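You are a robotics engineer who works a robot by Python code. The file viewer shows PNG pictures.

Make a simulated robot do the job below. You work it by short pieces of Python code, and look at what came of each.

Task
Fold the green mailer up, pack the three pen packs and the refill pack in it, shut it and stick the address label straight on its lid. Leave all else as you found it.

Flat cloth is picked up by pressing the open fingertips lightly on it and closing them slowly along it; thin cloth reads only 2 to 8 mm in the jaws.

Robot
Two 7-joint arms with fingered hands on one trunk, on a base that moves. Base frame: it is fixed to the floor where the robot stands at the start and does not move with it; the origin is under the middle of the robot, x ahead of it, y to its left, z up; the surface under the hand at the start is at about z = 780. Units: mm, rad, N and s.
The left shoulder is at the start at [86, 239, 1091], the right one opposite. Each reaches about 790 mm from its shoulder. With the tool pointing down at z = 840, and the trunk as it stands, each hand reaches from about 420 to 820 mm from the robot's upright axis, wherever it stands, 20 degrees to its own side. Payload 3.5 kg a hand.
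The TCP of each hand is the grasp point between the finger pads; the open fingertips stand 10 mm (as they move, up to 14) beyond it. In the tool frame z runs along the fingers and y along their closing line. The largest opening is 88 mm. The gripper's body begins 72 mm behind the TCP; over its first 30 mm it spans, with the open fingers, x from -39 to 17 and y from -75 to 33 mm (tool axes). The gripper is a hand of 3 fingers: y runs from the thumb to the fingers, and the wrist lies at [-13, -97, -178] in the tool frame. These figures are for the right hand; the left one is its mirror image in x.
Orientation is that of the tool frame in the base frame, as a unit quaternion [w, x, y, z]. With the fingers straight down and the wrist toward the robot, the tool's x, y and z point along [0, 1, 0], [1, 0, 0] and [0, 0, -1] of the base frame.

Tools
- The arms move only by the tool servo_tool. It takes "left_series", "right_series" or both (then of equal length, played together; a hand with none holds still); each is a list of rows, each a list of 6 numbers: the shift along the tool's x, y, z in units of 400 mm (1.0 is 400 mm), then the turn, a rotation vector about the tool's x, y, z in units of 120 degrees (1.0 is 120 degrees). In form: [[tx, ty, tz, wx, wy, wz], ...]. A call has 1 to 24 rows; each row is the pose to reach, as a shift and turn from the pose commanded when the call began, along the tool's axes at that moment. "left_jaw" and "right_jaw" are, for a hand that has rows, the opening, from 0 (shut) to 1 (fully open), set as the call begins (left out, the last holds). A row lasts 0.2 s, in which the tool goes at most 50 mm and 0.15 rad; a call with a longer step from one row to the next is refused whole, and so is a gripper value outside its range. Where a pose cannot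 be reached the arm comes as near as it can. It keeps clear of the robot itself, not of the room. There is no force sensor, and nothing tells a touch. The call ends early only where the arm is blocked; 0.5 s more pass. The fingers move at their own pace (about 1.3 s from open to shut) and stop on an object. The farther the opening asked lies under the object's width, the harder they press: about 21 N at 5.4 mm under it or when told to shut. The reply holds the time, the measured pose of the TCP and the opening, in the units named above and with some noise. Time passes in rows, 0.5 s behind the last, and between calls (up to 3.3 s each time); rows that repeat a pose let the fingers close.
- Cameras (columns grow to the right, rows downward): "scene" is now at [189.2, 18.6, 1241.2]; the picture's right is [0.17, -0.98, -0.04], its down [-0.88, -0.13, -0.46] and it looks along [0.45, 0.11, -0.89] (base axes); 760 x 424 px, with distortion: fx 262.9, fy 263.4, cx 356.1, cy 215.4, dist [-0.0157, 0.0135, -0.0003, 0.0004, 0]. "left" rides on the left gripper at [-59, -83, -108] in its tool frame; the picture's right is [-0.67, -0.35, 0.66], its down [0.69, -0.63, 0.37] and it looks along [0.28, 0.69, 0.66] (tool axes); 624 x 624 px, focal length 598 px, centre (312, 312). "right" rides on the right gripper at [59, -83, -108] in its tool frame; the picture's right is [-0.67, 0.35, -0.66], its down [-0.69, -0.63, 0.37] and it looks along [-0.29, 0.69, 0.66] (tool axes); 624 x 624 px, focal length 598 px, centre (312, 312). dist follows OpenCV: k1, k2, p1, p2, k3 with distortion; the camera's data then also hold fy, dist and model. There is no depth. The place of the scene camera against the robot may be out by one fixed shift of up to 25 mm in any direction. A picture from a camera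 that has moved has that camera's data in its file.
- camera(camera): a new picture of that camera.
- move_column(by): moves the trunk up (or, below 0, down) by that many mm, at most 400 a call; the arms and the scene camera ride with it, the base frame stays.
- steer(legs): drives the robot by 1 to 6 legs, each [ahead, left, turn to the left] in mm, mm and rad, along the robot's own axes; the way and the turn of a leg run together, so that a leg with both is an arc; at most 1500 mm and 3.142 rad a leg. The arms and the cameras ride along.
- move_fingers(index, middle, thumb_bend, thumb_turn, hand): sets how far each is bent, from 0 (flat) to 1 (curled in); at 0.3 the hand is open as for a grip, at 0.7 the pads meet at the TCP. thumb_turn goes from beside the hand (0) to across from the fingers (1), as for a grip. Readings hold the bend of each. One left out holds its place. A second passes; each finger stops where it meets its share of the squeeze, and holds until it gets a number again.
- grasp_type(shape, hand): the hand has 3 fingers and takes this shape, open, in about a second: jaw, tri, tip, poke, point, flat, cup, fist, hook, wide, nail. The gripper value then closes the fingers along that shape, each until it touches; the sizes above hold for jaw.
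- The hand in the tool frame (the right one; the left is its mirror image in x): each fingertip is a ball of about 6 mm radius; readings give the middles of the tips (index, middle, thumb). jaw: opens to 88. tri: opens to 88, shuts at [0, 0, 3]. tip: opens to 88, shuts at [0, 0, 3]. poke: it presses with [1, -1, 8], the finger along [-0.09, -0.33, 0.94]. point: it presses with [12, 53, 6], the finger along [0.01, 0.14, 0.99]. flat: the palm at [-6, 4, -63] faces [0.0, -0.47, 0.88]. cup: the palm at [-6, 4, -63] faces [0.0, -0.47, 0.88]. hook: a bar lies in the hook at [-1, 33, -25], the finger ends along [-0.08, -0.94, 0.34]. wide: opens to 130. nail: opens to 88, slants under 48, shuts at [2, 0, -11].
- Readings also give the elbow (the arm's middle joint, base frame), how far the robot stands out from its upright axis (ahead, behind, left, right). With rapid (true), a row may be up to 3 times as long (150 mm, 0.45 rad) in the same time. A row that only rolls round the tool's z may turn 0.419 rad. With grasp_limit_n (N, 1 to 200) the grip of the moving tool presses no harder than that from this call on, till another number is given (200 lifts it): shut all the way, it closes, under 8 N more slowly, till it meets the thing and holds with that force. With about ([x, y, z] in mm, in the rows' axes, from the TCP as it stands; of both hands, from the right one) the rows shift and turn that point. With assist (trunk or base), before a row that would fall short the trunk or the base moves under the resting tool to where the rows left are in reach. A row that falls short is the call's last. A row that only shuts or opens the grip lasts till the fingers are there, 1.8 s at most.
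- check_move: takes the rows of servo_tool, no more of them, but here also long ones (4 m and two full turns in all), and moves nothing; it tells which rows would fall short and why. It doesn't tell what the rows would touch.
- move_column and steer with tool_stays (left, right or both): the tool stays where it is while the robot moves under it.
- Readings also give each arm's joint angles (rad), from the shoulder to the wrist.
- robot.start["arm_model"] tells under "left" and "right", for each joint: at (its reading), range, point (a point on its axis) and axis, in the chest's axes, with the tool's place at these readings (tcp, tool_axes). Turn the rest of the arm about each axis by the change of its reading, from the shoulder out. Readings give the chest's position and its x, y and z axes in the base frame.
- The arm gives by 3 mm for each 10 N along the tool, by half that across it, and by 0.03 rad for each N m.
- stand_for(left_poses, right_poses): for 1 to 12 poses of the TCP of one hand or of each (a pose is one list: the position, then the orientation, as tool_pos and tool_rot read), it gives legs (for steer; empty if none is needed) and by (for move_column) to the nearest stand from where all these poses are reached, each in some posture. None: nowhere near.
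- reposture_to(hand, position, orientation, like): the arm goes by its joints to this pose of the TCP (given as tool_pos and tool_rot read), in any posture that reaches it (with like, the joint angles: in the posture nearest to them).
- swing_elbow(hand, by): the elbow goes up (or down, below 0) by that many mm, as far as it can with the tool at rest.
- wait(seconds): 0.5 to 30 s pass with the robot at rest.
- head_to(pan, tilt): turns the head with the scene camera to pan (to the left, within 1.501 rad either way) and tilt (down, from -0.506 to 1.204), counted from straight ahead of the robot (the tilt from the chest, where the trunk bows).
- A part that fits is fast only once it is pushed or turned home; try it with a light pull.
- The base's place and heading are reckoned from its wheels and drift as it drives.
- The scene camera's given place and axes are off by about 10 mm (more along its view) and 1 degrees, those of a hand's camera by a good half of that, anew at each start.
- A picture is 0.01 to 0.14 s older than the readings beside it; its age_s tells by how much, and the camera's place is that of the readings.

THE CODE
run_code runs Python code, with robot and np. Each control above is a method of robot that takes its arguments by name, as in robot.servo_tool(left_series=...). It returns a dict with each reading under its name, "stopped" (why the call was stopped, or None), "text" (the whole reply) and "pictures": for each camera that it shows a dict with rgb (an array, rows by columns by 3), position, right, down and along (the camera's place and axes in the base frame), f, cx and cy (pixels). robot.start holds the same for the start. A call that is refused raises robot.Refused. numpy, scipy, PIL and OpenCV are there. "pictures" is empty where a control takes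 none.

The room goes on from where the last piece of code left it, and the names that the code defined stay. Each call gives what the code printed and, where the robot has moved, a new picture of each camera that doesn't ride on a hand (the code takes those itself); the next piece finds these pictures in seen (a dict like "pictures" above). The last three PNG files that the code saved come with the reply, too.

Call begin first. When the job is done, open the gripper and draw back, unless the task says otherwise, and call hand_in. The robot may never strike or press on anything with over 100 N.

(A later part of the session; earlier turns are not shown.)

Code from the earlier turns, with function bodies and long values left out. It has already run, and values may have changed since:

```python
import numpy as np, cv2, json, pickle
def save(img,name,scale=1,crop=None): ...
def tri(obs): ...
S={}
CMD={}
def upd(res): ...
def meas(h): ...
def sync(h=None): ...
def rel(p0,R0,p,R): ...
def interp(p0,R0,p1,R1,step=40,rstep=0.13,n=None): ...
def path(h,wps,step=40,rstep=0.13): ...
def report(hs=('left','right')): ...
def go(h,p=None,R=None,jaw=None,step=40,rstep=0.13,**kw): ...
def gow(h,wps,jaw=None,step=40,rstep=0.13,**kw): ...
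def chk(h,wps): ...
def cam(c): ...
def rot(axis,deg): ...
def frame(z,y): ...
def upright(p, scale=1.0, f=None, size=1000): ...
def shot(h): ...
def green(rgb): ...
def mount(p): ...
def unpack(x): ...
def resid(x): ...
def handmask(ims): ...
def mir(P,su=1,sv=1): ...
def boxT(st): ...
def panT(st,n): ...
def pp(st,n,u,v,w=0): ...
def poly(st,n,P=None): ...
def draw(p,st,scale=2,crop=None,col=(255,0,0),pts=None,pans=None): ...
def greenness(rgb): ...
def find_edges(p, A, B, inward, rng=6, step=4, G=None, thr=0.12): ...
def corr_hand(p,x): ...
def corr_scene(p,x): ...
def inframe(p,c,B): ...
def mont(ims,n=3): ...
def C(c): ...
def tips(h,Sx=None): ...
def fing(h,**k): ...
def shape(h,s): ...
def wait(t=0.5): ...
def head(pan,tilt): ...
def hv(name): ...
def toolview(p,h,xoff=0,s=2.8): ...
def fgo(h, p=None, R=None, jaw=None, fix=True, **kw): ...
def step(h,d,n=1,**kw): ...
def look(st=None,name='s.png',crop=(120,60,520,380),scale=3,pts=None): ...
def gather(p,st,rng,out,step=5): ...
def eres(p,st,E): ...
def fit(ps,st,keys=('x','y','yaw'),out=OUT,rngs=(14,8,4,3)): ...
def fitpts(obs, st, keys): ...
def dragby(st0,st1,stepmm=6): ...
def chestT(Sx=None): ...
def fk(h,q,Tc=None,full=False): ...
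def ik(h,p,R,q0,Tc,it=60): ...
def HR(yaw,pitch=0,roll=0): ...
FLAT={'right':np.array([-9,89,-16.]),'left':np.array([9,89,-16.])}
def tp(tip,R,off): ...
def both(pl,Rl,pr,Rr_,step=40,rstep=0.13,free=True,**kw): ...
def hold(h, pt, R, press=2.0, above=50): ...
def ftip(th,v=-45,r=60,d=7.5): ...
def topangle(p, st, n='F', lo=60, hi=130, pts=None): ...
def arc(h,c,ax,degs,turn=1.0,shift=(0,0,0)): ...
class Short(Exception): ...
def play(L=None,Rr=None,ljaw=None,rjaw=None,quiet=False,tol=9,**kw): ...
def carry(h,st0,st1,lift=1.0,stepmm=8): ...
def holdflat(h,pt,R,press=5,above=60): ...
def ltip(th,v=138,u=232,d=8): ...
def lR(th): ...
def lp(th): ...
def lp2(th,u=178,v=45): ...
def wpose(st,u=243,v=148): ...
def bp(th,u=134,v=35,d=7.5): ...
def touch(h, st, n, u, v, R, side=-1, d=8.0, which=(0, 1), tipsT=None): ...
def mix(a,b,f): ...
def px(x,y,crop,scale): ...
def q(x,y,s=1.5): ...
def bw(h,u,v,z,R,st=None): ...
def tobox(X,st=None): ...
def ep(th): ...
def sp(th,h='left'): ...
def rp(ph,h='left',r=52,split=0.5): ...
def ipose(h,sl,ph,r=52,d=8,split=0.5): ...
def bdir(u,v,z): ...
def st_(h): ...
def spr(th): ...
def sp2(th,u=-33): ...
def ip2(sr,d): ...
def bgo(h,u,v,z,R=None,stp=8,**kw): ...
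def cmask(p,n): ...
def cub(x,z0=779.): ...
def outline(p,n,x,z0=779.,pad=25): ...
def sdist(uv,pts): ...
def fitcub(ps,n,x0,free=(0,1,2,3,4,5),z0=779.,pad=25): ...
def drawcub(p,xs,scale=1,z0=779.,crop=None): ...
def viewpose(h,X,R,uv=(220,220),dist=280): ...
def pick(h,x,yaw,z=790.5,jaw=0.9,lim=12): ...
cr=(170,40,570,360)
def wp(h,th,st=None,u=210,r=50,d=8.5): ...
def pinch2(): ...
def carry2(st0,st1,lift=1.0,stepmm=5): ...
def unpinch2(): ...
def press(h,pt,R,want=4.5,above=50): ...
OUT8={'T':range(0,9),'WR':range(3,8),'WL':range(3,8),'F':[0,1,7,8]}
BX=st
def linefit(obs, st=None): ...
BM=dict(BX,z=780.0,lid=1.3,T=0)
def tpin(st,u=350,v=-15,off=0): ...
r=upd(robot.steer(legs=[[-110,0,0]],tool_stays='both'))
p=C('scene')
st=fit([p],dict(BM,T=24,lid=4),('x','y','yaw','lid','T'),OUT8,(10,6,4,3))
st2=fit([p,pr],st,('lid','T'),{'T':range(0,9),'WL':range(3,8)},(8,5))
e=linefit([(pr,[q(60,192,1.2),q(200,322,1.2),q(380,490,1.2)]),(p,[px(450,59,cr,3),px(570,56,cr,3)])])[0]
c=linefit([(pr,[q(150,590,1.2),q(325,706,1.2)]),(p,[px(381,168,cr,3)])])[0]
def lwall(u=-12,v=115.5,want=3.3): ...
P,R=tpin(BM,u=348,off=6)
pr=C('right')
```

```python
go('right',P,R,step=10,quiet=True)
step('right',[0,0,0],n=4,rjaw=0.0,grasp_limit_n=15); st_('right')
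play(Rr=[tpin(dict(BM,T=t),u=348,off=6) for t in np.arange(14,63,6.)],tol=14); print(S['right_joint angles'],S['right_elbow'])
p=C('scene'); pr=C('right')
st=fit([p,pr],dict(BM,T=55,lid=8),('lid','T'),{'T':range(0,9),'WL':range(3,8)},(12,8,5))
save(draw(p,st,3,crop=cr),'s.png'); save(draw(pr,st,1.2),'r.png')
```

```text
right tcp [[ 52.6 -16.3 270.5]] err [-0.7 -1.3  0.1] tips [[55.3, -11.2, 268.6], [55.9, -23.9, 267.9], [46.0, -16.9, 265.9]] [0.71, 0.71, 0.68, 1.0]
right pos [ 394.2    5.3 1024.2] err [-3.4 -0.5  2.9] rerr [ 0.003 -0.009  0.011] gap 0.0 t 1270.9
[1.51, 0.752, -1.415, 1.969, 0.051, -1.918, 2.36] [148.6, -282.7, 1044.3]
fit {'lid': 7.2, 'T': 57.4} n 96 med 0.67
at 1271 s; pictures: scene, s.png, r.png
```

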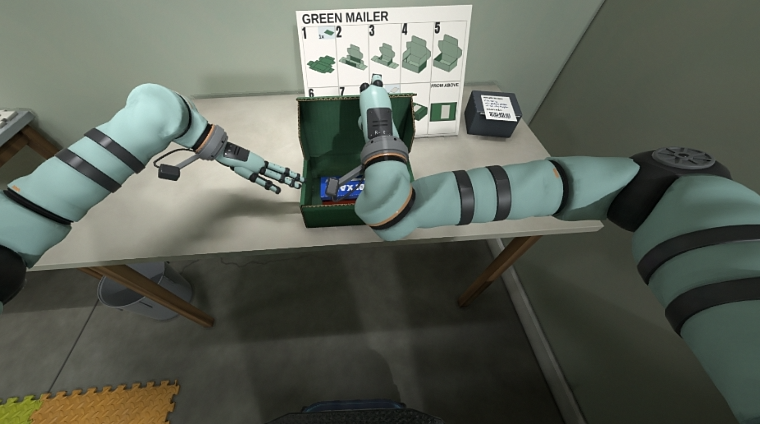

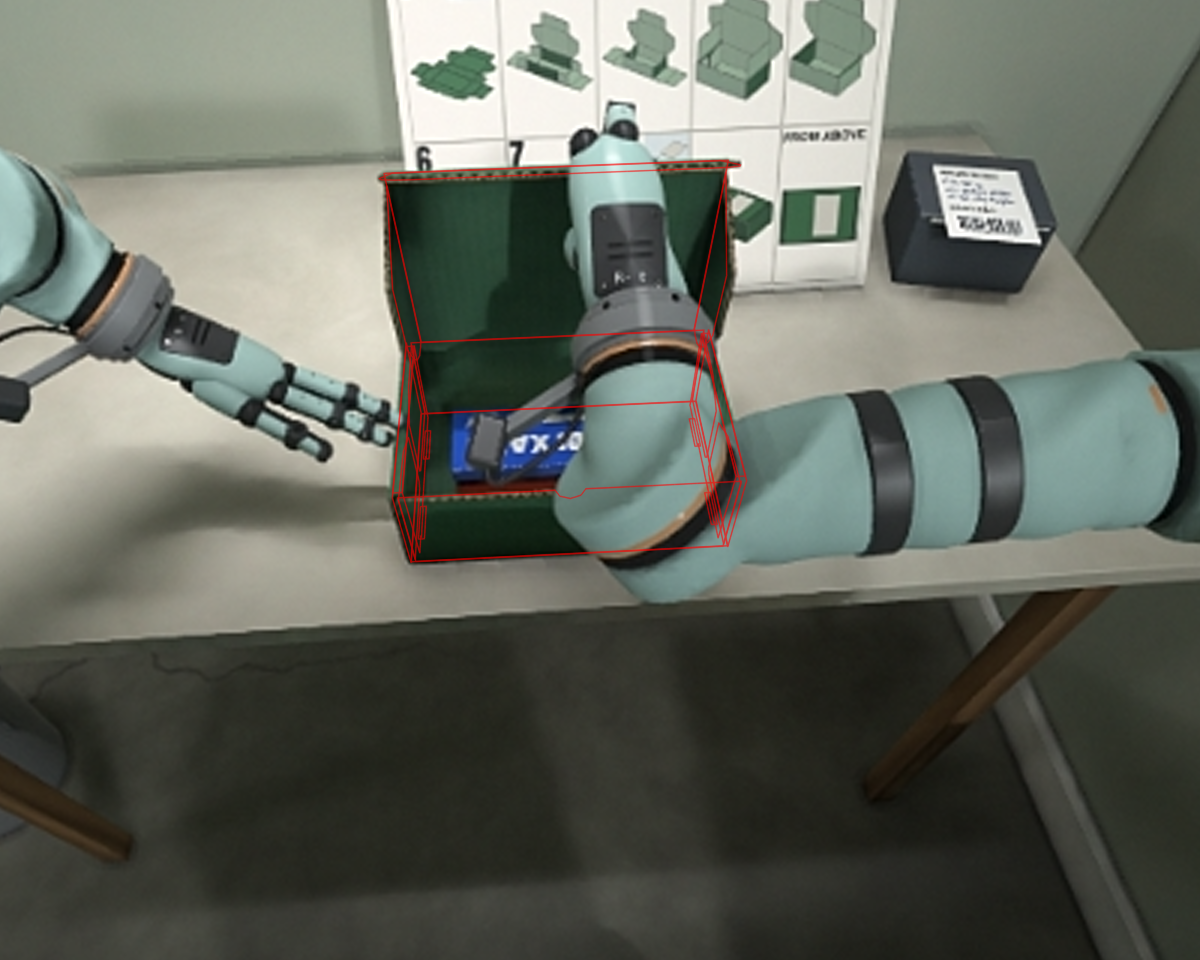

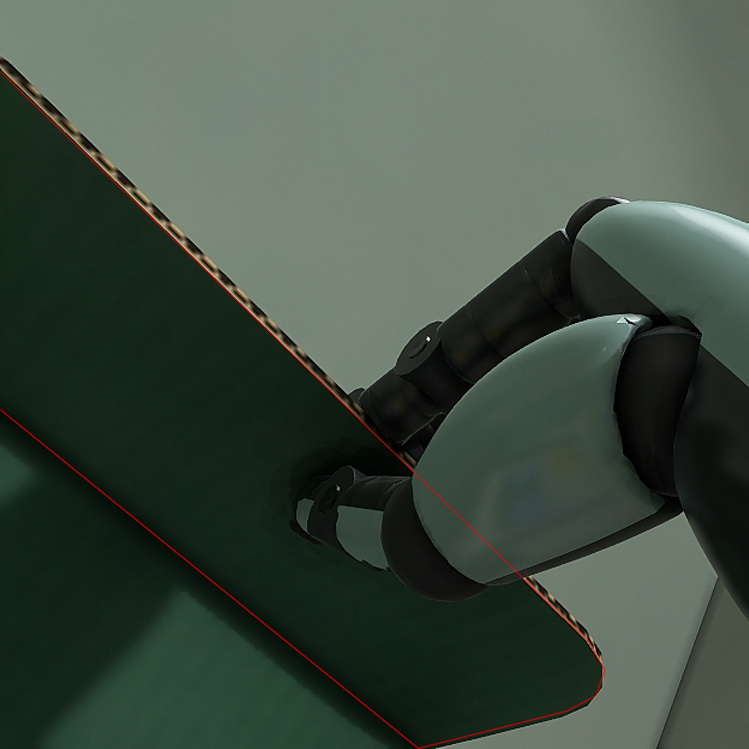

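```python
play(Rr=[tpin(dict(BM,T=t,lid=5.3-2*(t-62)/32),u=348,off=6-6*(t-62)/32) for t in np.arange(66,95,4.)],tol=14); print(S['right_joint angles'],S['right_elbow'])
p=C('scene'); pr=C('right')
st=fit([p,pr],dict(BM,T=90,lid=5),('lid','T'),{'T':range(0,9),'WL':range(3,8)},(10,6,4))
save(draw(p,st,3,crop=cr),'s.png'); save(draw(pr,st,1.2),'r.png')
```

```text
right pos [396.9   4.1 997.2] err [-1.6 -1.8  3. ] rerr [ 0.003 -0.004  0.01 ] gap 0.0 t 1273.0
[1.396, 0.618, -1.555, 1.641, -0.417, -2.059, 2.672] [143.1, -261.8, 996.9]
fit {'lid': 2.7, 'T': 95.1} n 118 med 0.68
at 1273 s; pictures: scene, s.png, r.png
```

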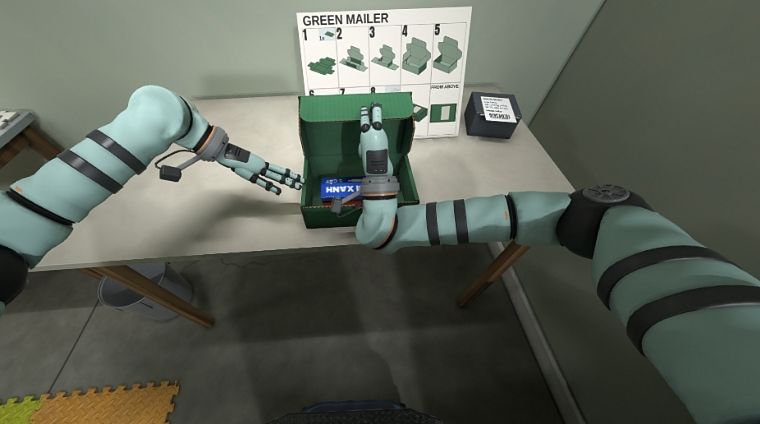

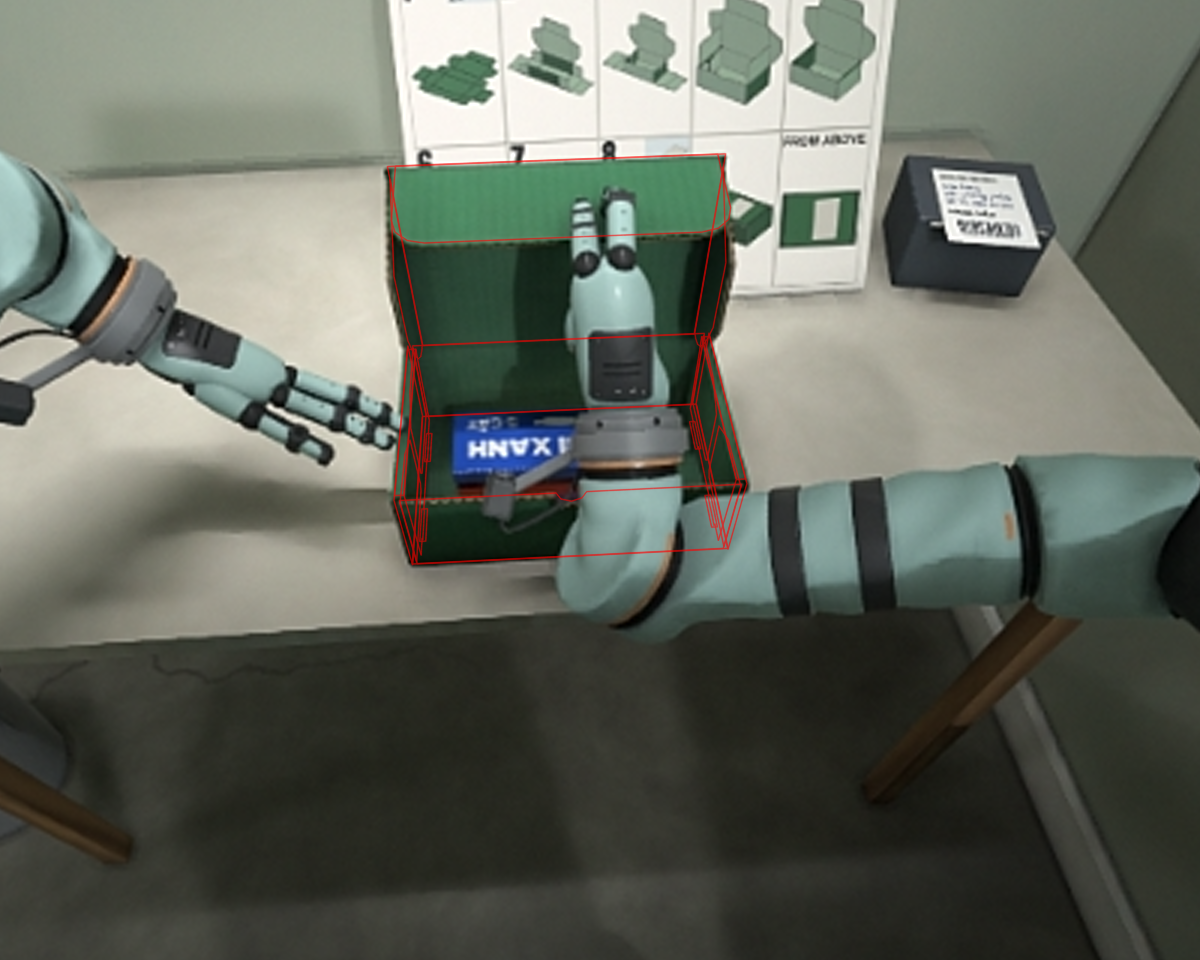

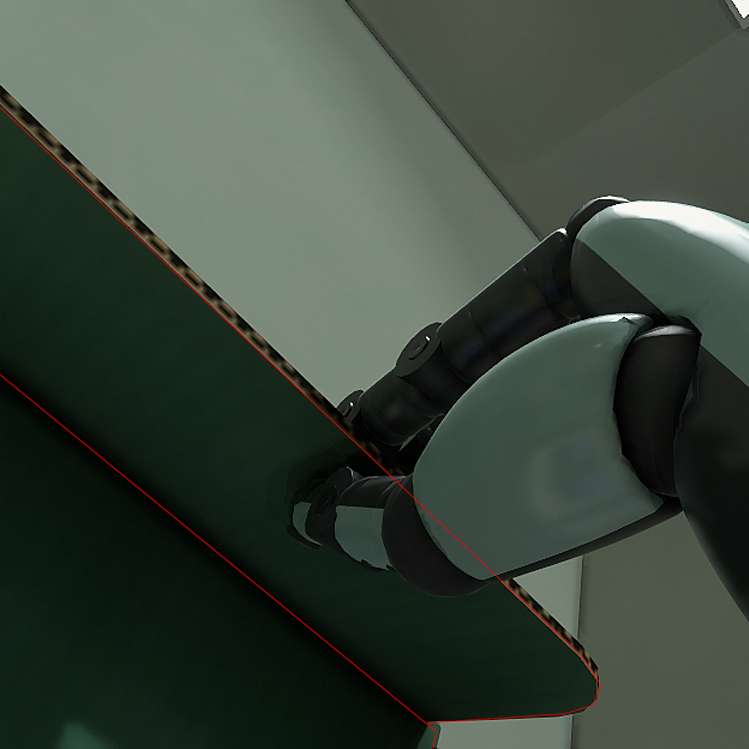

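```python
wait(2.5)
step('right',[0,0,0],n=3,rjaw=0.85,tol=14)
step('right',[-55,0,15],n=3,tol=14)
gow('right',[(pp(BX,'base',-70,-40,290),HR(15,45)),(pp(BX,'base',-20,-190,270),HR(60,5))],tol=14)
print(S['right_joint angles'],S['right_elbow']); sync('right')
p=C('scene'); pr=C('right'); pl=C('left')
st=fit([p,pr],dict(BM,T=68,lid=4),('lid','T'),{'T':range(0,9),'WL':range(3,8),'WR':range(3,8)},(10,6,4))
save(draw(p,st,3,crop=cr),'s.png'); save(draw(pr,st,1.2),'r.png')
```

```text
right pos [ 366.8 -171.9 1049.8] err [ 2.1 -2.2 -1.9] rerr [ 0.001 -0.002  0.007] gap 72.8 t 1283.2
[1.967, 1.361, -1.494, 1.52, 2.588, -1.183, -0.257] [53.6, -395.3, 1193.5]
fit {'lid': 5.9, 'T': 66.4} n 170 med 0.51
at 1283 s; pictures: scene, s.png, r.png
```

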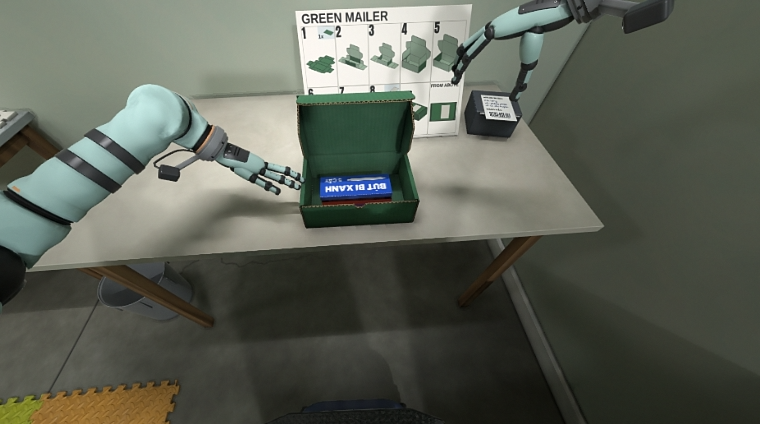

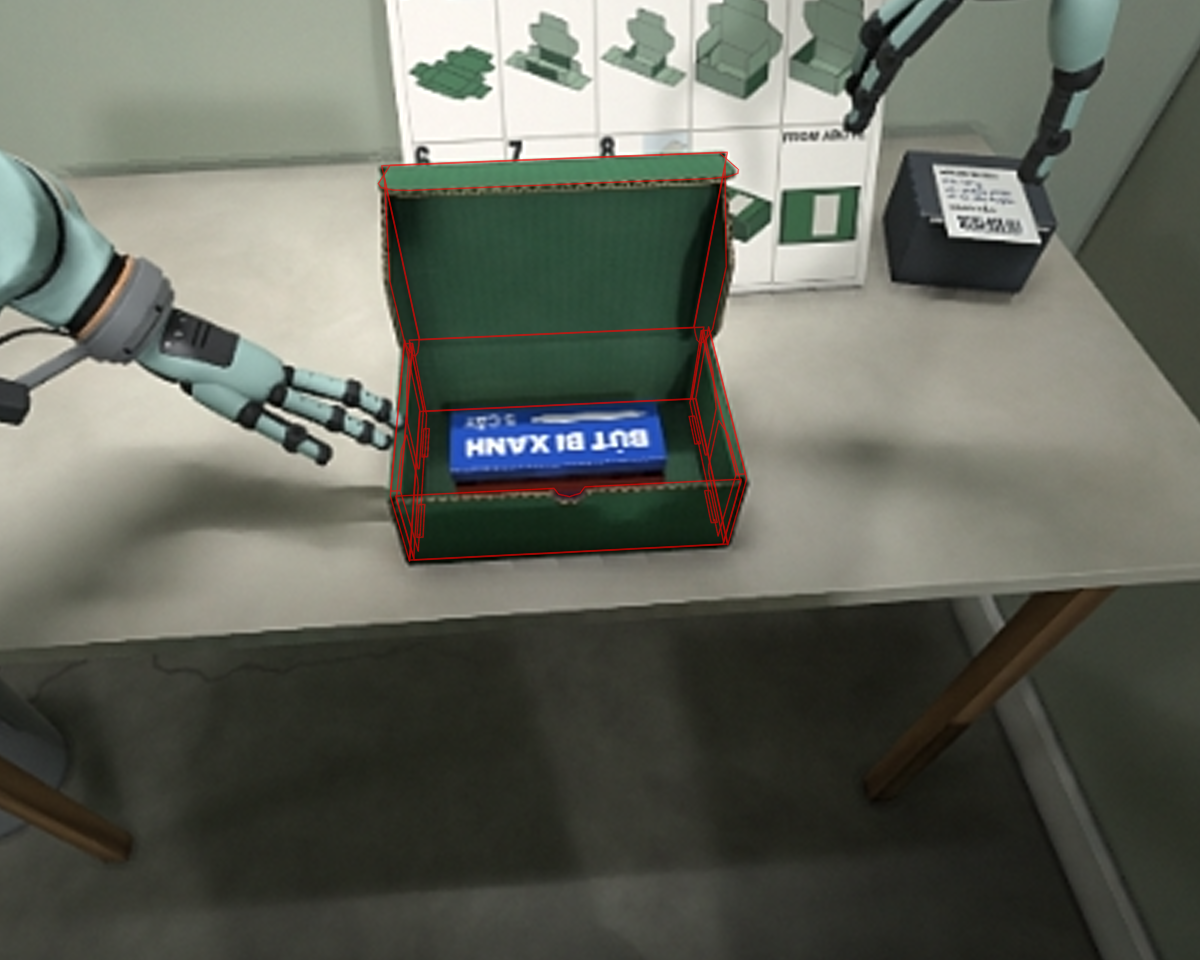

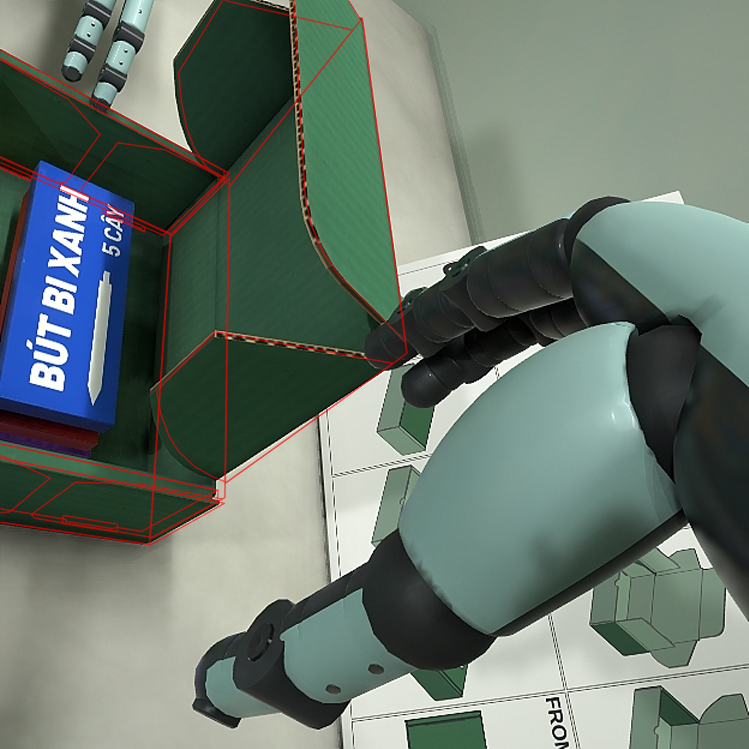

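```python
BM.update(lid=5.9,T=66.4)
step('left',[0,0,16],n=2); lwall(u=-8,v=118,want=3.5)
shape('right','flat')
RB=HR(BM['yaw']+60,0)
def cl(lid,T,d=7.5,r0=58,v=0):
    r=r0-6.3*np.radians(lid+T-72)
    return tp(pp(dict(BM,lid=lid,T=T),'T',294.5+r,v,-d),RB,FLAT['right'])
def clpath(wps,stepdeg=4):
    out=[]
    for (a,b),(c,d_) in zip(wps[:-1],wps[1:]):
        n=int(np.ceil(max(abs(c-a),abs(d_-b)/2)/stepdeg))
        out+=[cl(a+(c-a)*k/n,b+(d_-b)*k/n) for k in range(1,n+1)]
    return out
W1=[(5.9,66.4),(7,76),(12,84),(25,88),(40,90)]; W2=[(40,90),(50,93),(56,100),(60,106),(63,107),(67,105),(70,103)]
for w in W1+W2: 
    P_,R_=cl(*w); print(w,tobox(P_+R_@FLAT['right']).round(1),'tip',tobox(pp(dict(BM,lid=w[0],T=w[1]),'T',364,0)).round(1))
fgo('right',*cl(5.9,66.4,d=45),fix=False); fgo('right',*cl(5.9,66.4,d=14)); st_('right')
chk('right',[cl(*w) for w in W1+W2])
p=C('scene'); pr=C('right'); save(draw(p,BM,3,crop=cr),'s.png'); save(draw(pr,BM,1.2),'r.png')
```

```text
left pos [362.7 227.4 859.8] err [ 1.4  0.1 -0.9] rerr [ 0.002  0.    -0.   ] gap 0.0 t 1285.1
left tcp [[-16.9 207.2  57.4]] err [ 0.1  0.2 -1.6] tips [[-26.4, 126.7, 79.8], [-7.0, 117.0, 76.5], [-50.1, 159.5, 98.0]] [0.0, 0.0, 0.32, 0.0]
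(5.9, 66.4) [[ 10.7   0.  243.6]] tip [[ -2.6   0.  240.2]]
(7, 76) [[  5.2   0.  233. ]] tip [[ -8.4   0.  227.4]]
(12, 84) [[ -7.9   0.  218.5]] tip [[-21.3  -0.  209.8]]
(25, 88) [[-35.9   0.  192.9]] tip [[-47.9   0.  179.9]]
(40, 90) [[-60.6   0.  159.5]] tip [[-69.8   0.  142.4]]
(40, 90) [[-60.6   0.  159.5]] tip [[-69.8   0.  142.4]]
(50, 93) [[-70.8   0.  133.6]] tip [[-76.8   0.  113.8]]
(56, 100) [[-70.7  -0.  115.5]] tip [[-72.7  -0.   93.6]]
(60, 106) [[-68.4   0.  104. ]] tip [[-66.8   0.   80.9]]
(63, 107) [[-69.    0.   96.5]] tip [[-65.9  -0.   73.2]]
(67, 105) [[-71.8   0.   87.1]] tip [[-67.9   0.   63.7]]
(70, 103) [[-73.9   0.   79.9]] tip [[-69.6   0.   56.5]]
right pos [ 352.5  -54.  1046.5] err [-0.8 -1.5  1.6] rerr [ 0.004 -0.001 -0.004] gap 0.0 t 1290.9
right pos [ 342.8  -52.3 1015.8] err [-0.5  0.3  0.3] rerr [-0.004 -0.001  0.004] gap 0.0 t 1291.7
right tcp [[-40.  -72.2 234.1]] err [-0.5  0.3  0.3] tips [[-8.8, 0.6, 251.5], [13.2, -0.1, 249.9], [-45.9, -14.5, 273.2]] [0.02, 0.0, 0.7, 0.0]
every row is in reach
right fingertips at the last pose, as now bent (base frame): [[286.0, 19.0, 861.0], [308.0, 19.0, 860.0], [249.0, 4.0, 883.0]]
at 1292 s; pictures: scene, s.png, r.png
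```

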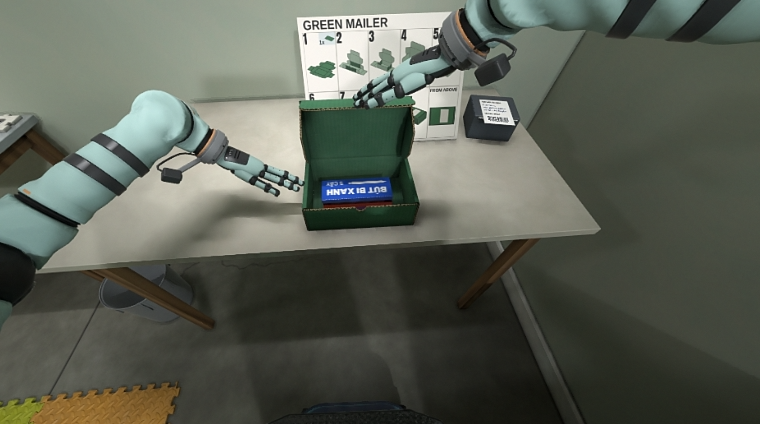

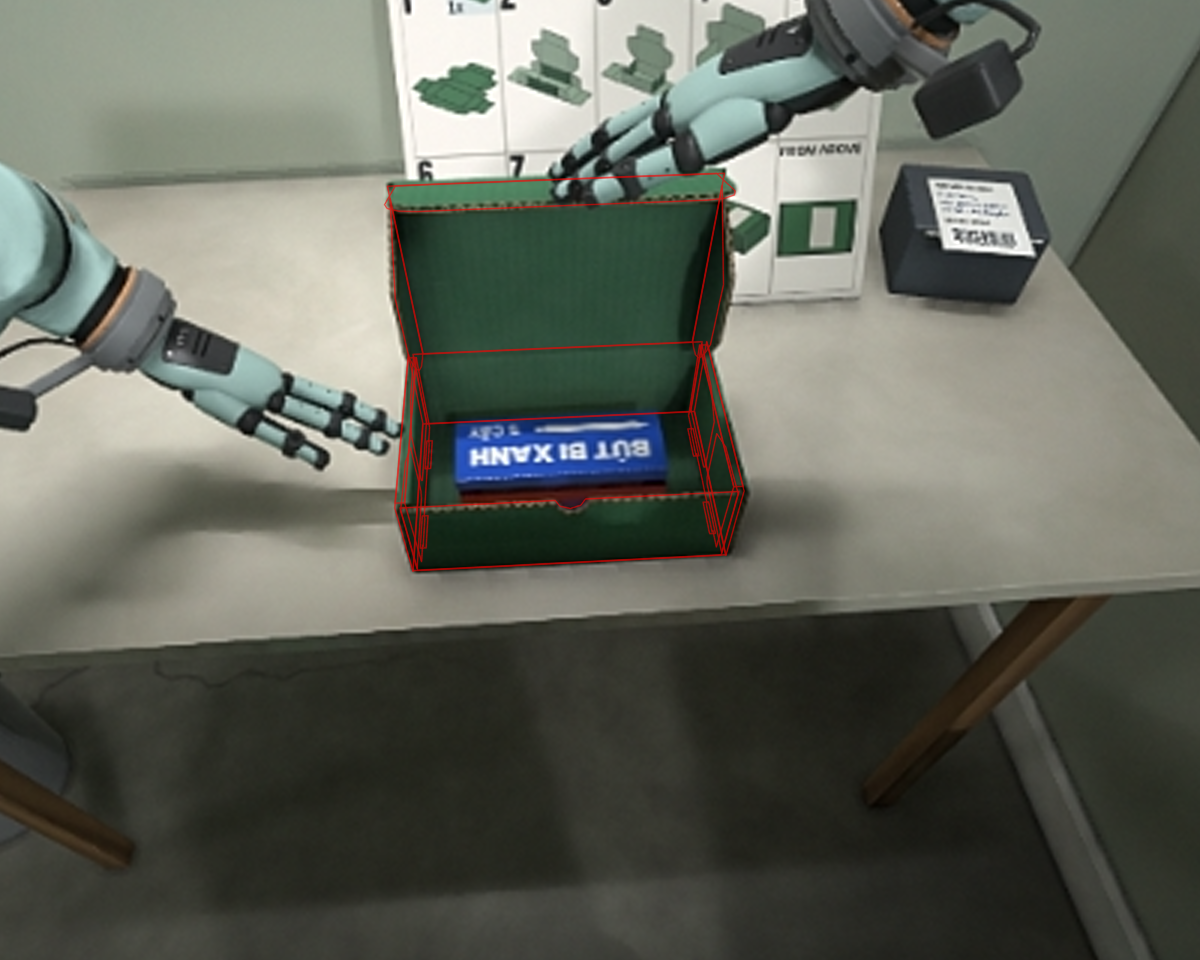

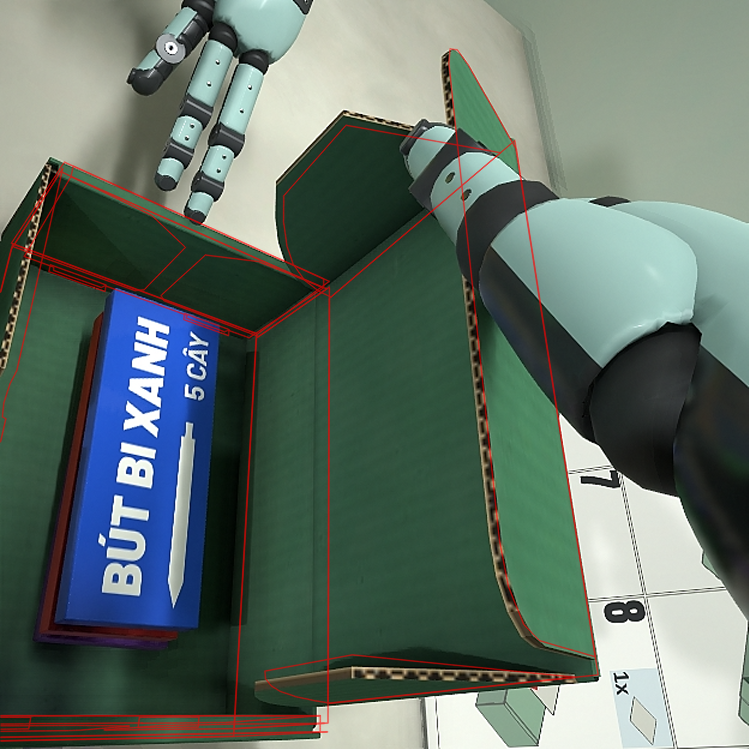

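```python
step('left',[0,25,25],n=2)
p=C('scene'); pr=C('right')
save(pr['rgb'],'r.png',2); save(p['rgb'],'s.png',7,crop=(285,85,430,240))
```

```text
at 1293 s; pictures: scene, r.png, s.png
```

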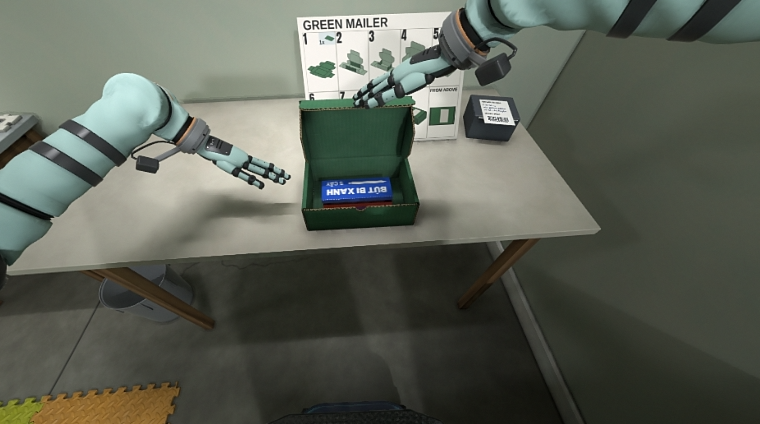

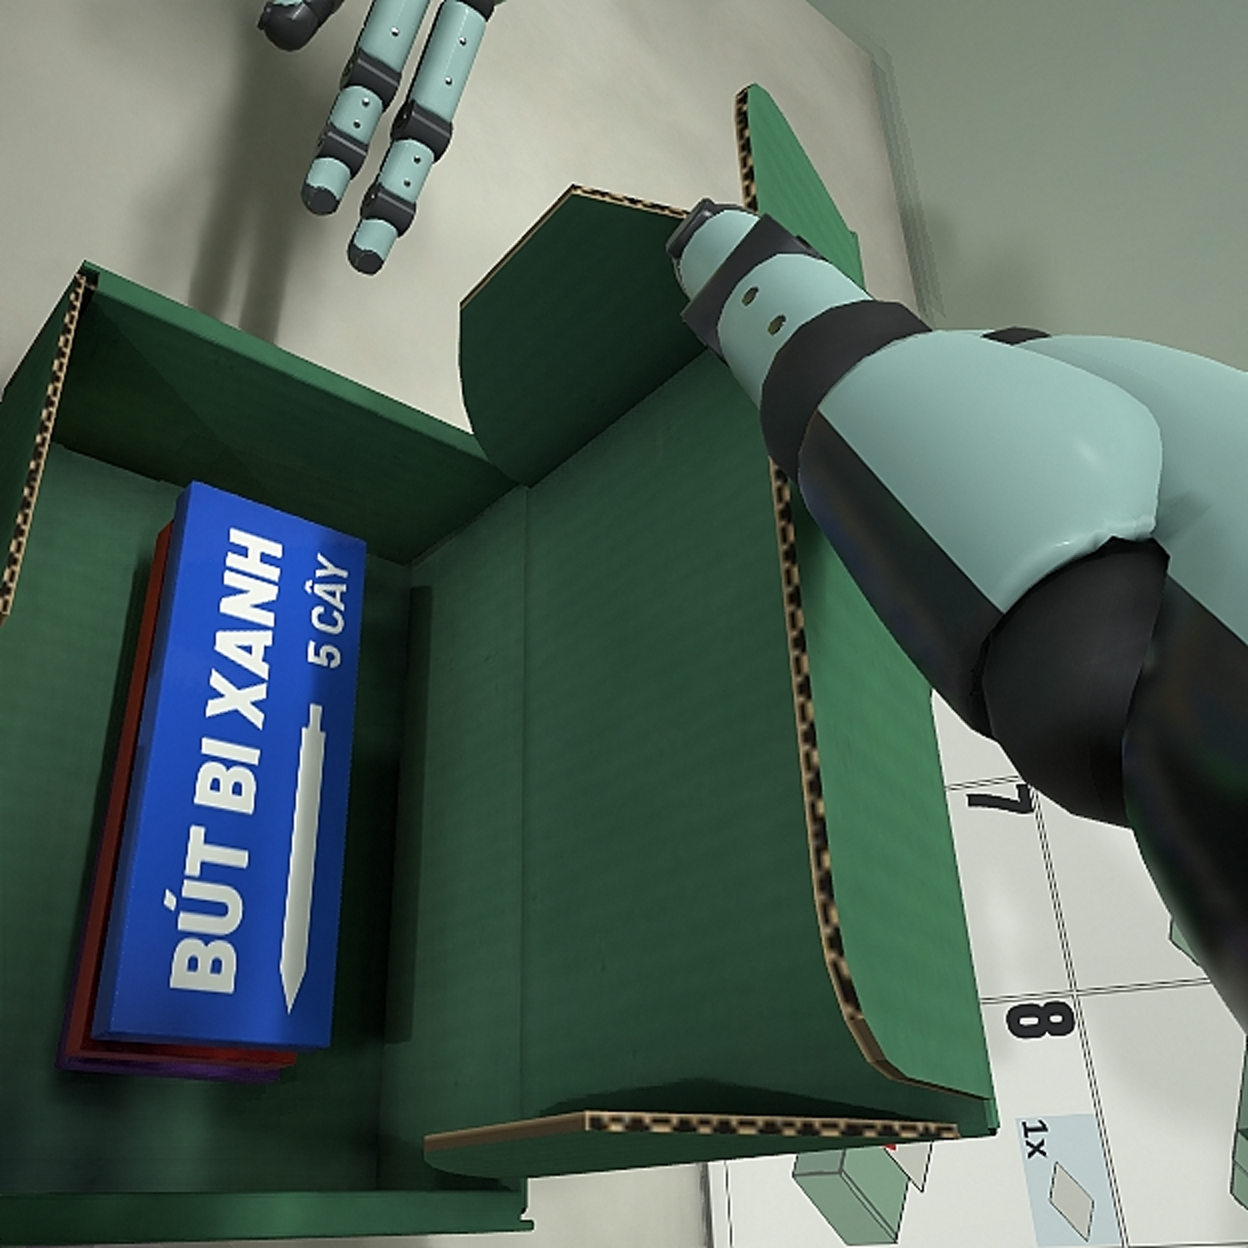

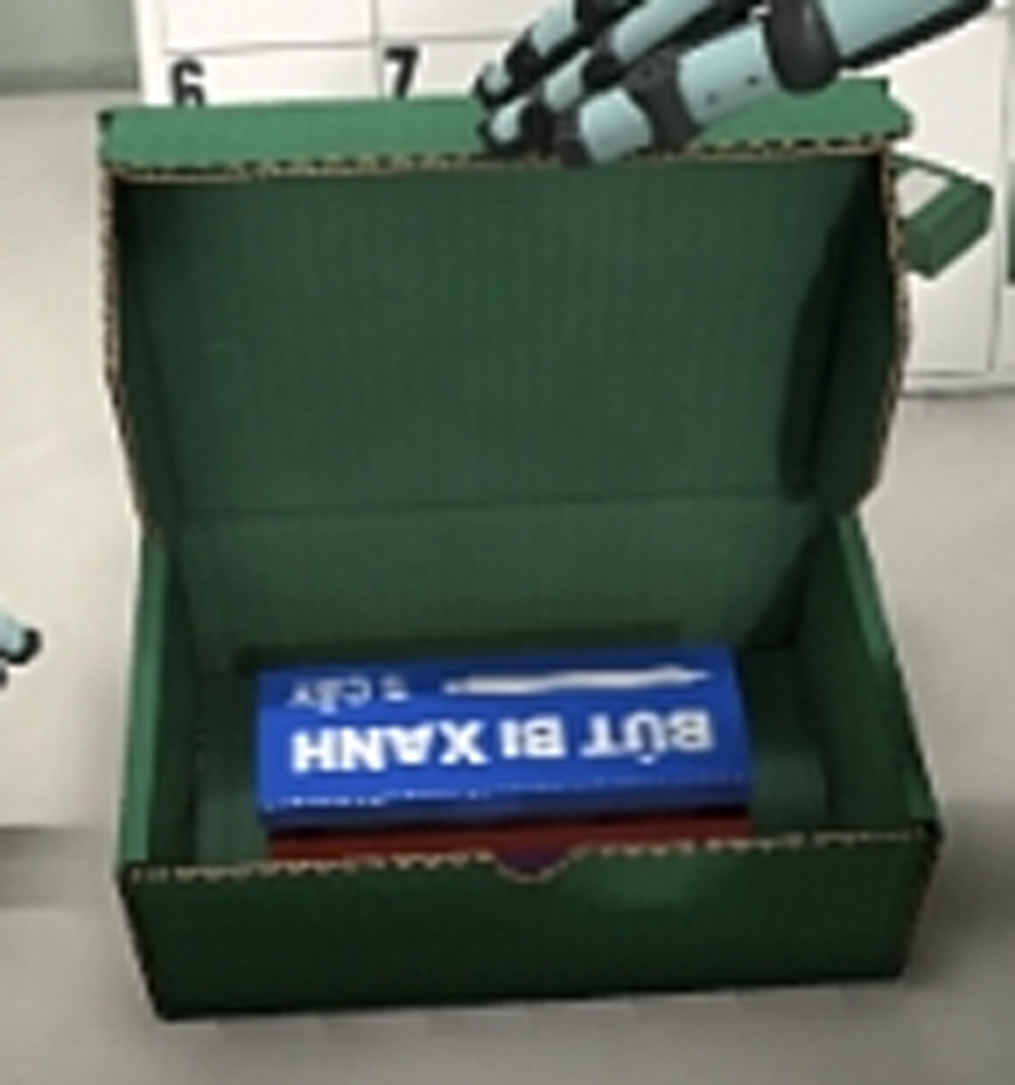

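```python
c7=(285,85)
obs=[(pr,'WL',263.3,169.7,q(572,189,2)),(pr,'WL',212.5,169.7,q(462,306,2)),(pr,'WR',263.3,-169.7,q(586,1121,2)),(pr,'WR',212.5,-169.7,q(425,1142,2)),(pr,'WR',285.5,-106,q(958,1131,2)),
 (pr,'lid',294.5,-104.6,q(996,1133,2)),(pr,'lid',294.5,104.6,q(856,233,2)),(pr,'F',-149.5,112.3,q(81,276,2)),
 (p,'lid',294.5,104.6,px(103,117,c7,7)),(p,'lid',294.5,-104.6,px(886,82,c7,7)),(p,'WL',263.3,169.7,px(110,370,c7,7)),(p,'WR',263.3,-169.7,px(905,335,c7,7)),(p,'F',-149.5,112.3,px(133,874,c7,7)),(p,'F',-149.5,-112.3,px(925,830,c7,7))]
st=fitpts(obs,BM,('x','y','yaw','lid','WL','WR','z'))
for i,j in((0,10),(2,11),(5,9),(6,8),(7,12)):
    X,e=tri([(obs[i][0],obs[i][4]),(obs[j][0],obs[j][4])]); print(obs[i][1:4],tobox(X,dict(st,z=781.7)).round(1),np.round(e,1))
save(draw(pr,st,2),'r.png')
```

```text
fit {'x': 376.2, 'y': 18.8, 'yaw': 1.2, 'lid': 4.3, 'WL': 88.8, 'WR': 92.4, 'z': 780.5} res [ 0.3 -0.2  1.1  0.6 -0.1 -0.4  2.7  0.6 -3.6  2.   0.9 -0.8 -0.3 -0.4 -0.1 -0.6 -0.1  0.3  0.8  0.7 -0.9  1.5 -0.1  1.4  0.   1.6  0.6  1.9]
('WL', 263.3, 169.7) [[  3.  103.5 186.6]] [1.1 1.1]
('WR', 263.3, -169.7) [[   2.4 -101.7  187.2]] [0.9 0.9]
('lid', 294.5, -104.6) [[  71.2 -104.4  216.9]] [1. 1.]
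('lid', 294.5, 104.6) [[ 67.3 104.3 219.1]] [0.2 0.2]
('F', -149.5, 112.3) [[-74.4 111.1  76.7]] [1.3 1.3]
at 1293 s; pictures: r.png
```

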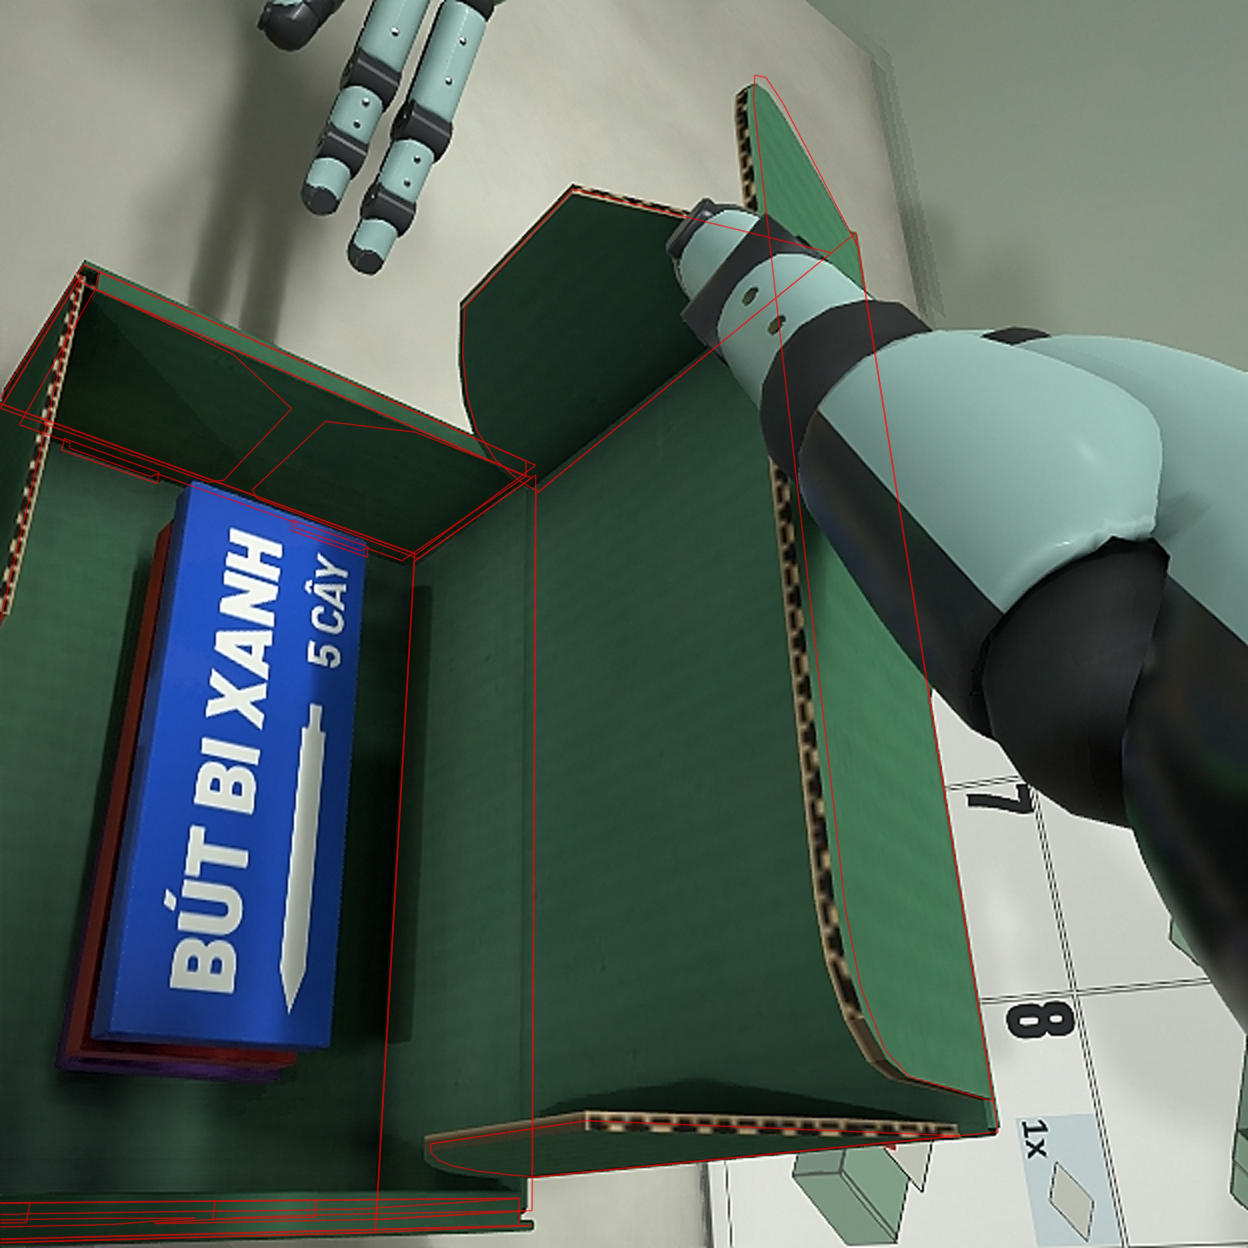

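```python
BM=dict(st,B=90,lid=3.4,T=69,z=780.3); BX.update(x=st['x'],y=st['y'],yaw=st['yaw'],WL=89,WR=92.4)
lwall(u=-8,v=114.5,want=3.2)
pr=C('right'); p=C('scene'); save(draw(pr,BM,1.6),'r.png'); save(p['rgb'],'s.png',7,crop=(270,140,370,240))
```

```text
left pos [356.9 220.3 860.1] err [ 1.9 -1.6 -0.6] rerr [0.002 0.002 0.003] gap 0.0 t 1293.8
left tcp [[-16.2 202.2  61.9]] err [ 0.8 -1.3  2.9] tips [[-25.5, 121.5, 84.1], [-6.8, 110.9, 82.1], [-49.2, 154.3, 102.4]] [0.0, 0.0, 0.32, 0.0]
at 1297 s; pictures: scene, r.png, s.png
```

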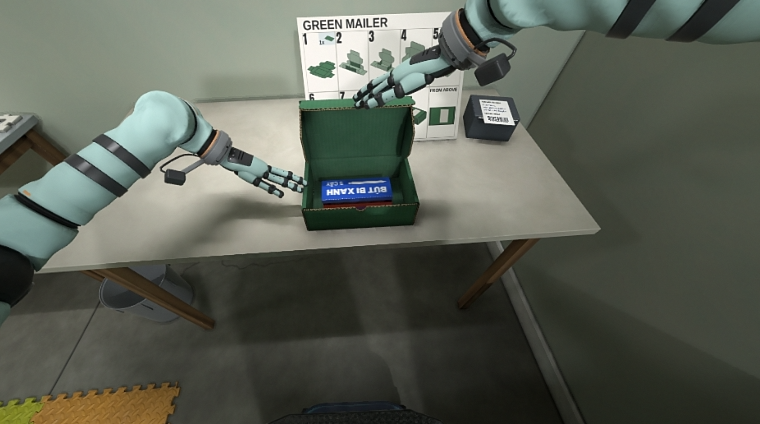

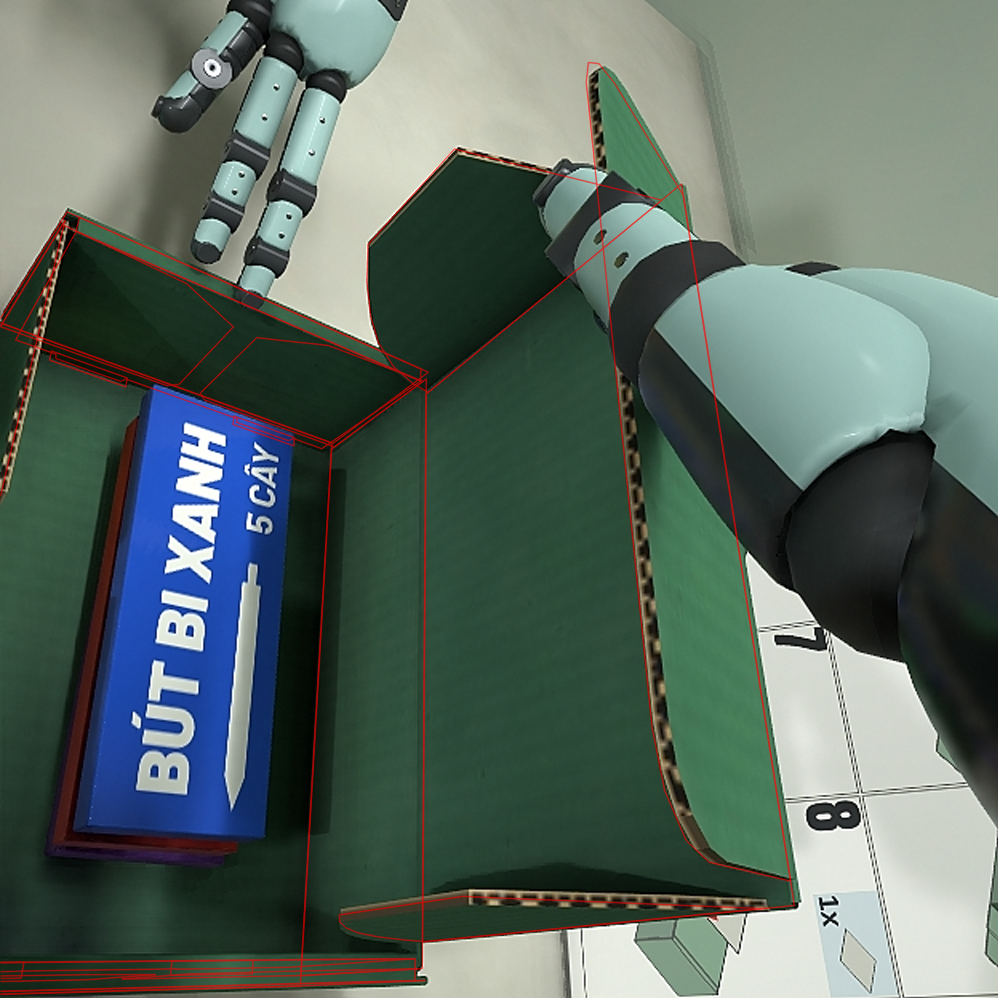

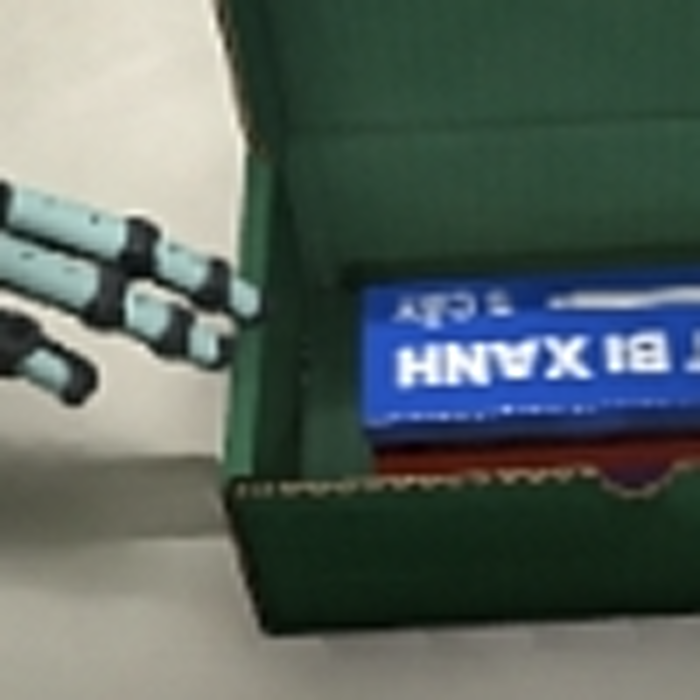

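```python
step('left',[0,0,16],n=2); lwall(u=-52,v=115,want=3.2)
def cl(lid,T,d=7.5,r0=57,v=0):
    r=r0-6.3*np.radians(lid+T-72)
    return tp(pp(dict(BM,lid=lid,T=T),'T',294.5+r,v,-d),RB,FLAT['right'])
RB=HR(BM['yaw']+60,0)
fgo('right',*cl(3.4,68,d=13))
W1=[(3.4,68),(5,77),(10,84),(24,88),(38,90)]
play(Rr=[cl(*W1[0])]+clpath(W1,3)); st_('right')
p=C('scene'); pr=C('right'); pl=C('left')
st=fit([p,pr],dict(BM,T=90,lid=38),('lid','T'),{'T':range(0,9)},(10,6,4))
save(draw(p,st,3,crop=cr),'s.png'); save(mont([draw(pl,st,1),draw(pr,st,1)],2),'r.png',1.2)
```

```text
left pos [311.4 223.  860.8] err [0.4 1.5 0.1] rerr [-0.     0.004 -0.007] gap 0.0 t 1299.7
left tcp [[-59.7 201.1  61.7]] err [ 1.3 -2.9  2.7] tips [[-69.0, 120.5, 84.1], [-50.5, 110.6, 80.9], [-92.6, 153.3, 102.5]] [0.0, 0.0, 0.32, 0.0]
right pos [ 341.9  -53.9 1015. ] err [0.7 0.6 0.2] rerr [-0.004 -0.001 -0.   ] gap 0.0 t 1304.6
right pos [265.8 -55.1 927.8] err [ 0.1  1.  -0.5] rerr [ 0.005 -0.005 -0.003] gap 0.0 t 1308.1
right tcp [[-111.9  -71.6  146.1]] err [ 0.1  1.  -0.5] tips [[-80.7, 0.5, 163.2], [-60.9, 0.6, 163.3], [-117.6, -14.1, 185.7]] [0.01, 0.0, 0.7, 0.0]
fit {'lid': 37.4, 'T': 88.5} n 60 med 0.70
at 1308 s; pictures: scene, s.png, r.png
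```

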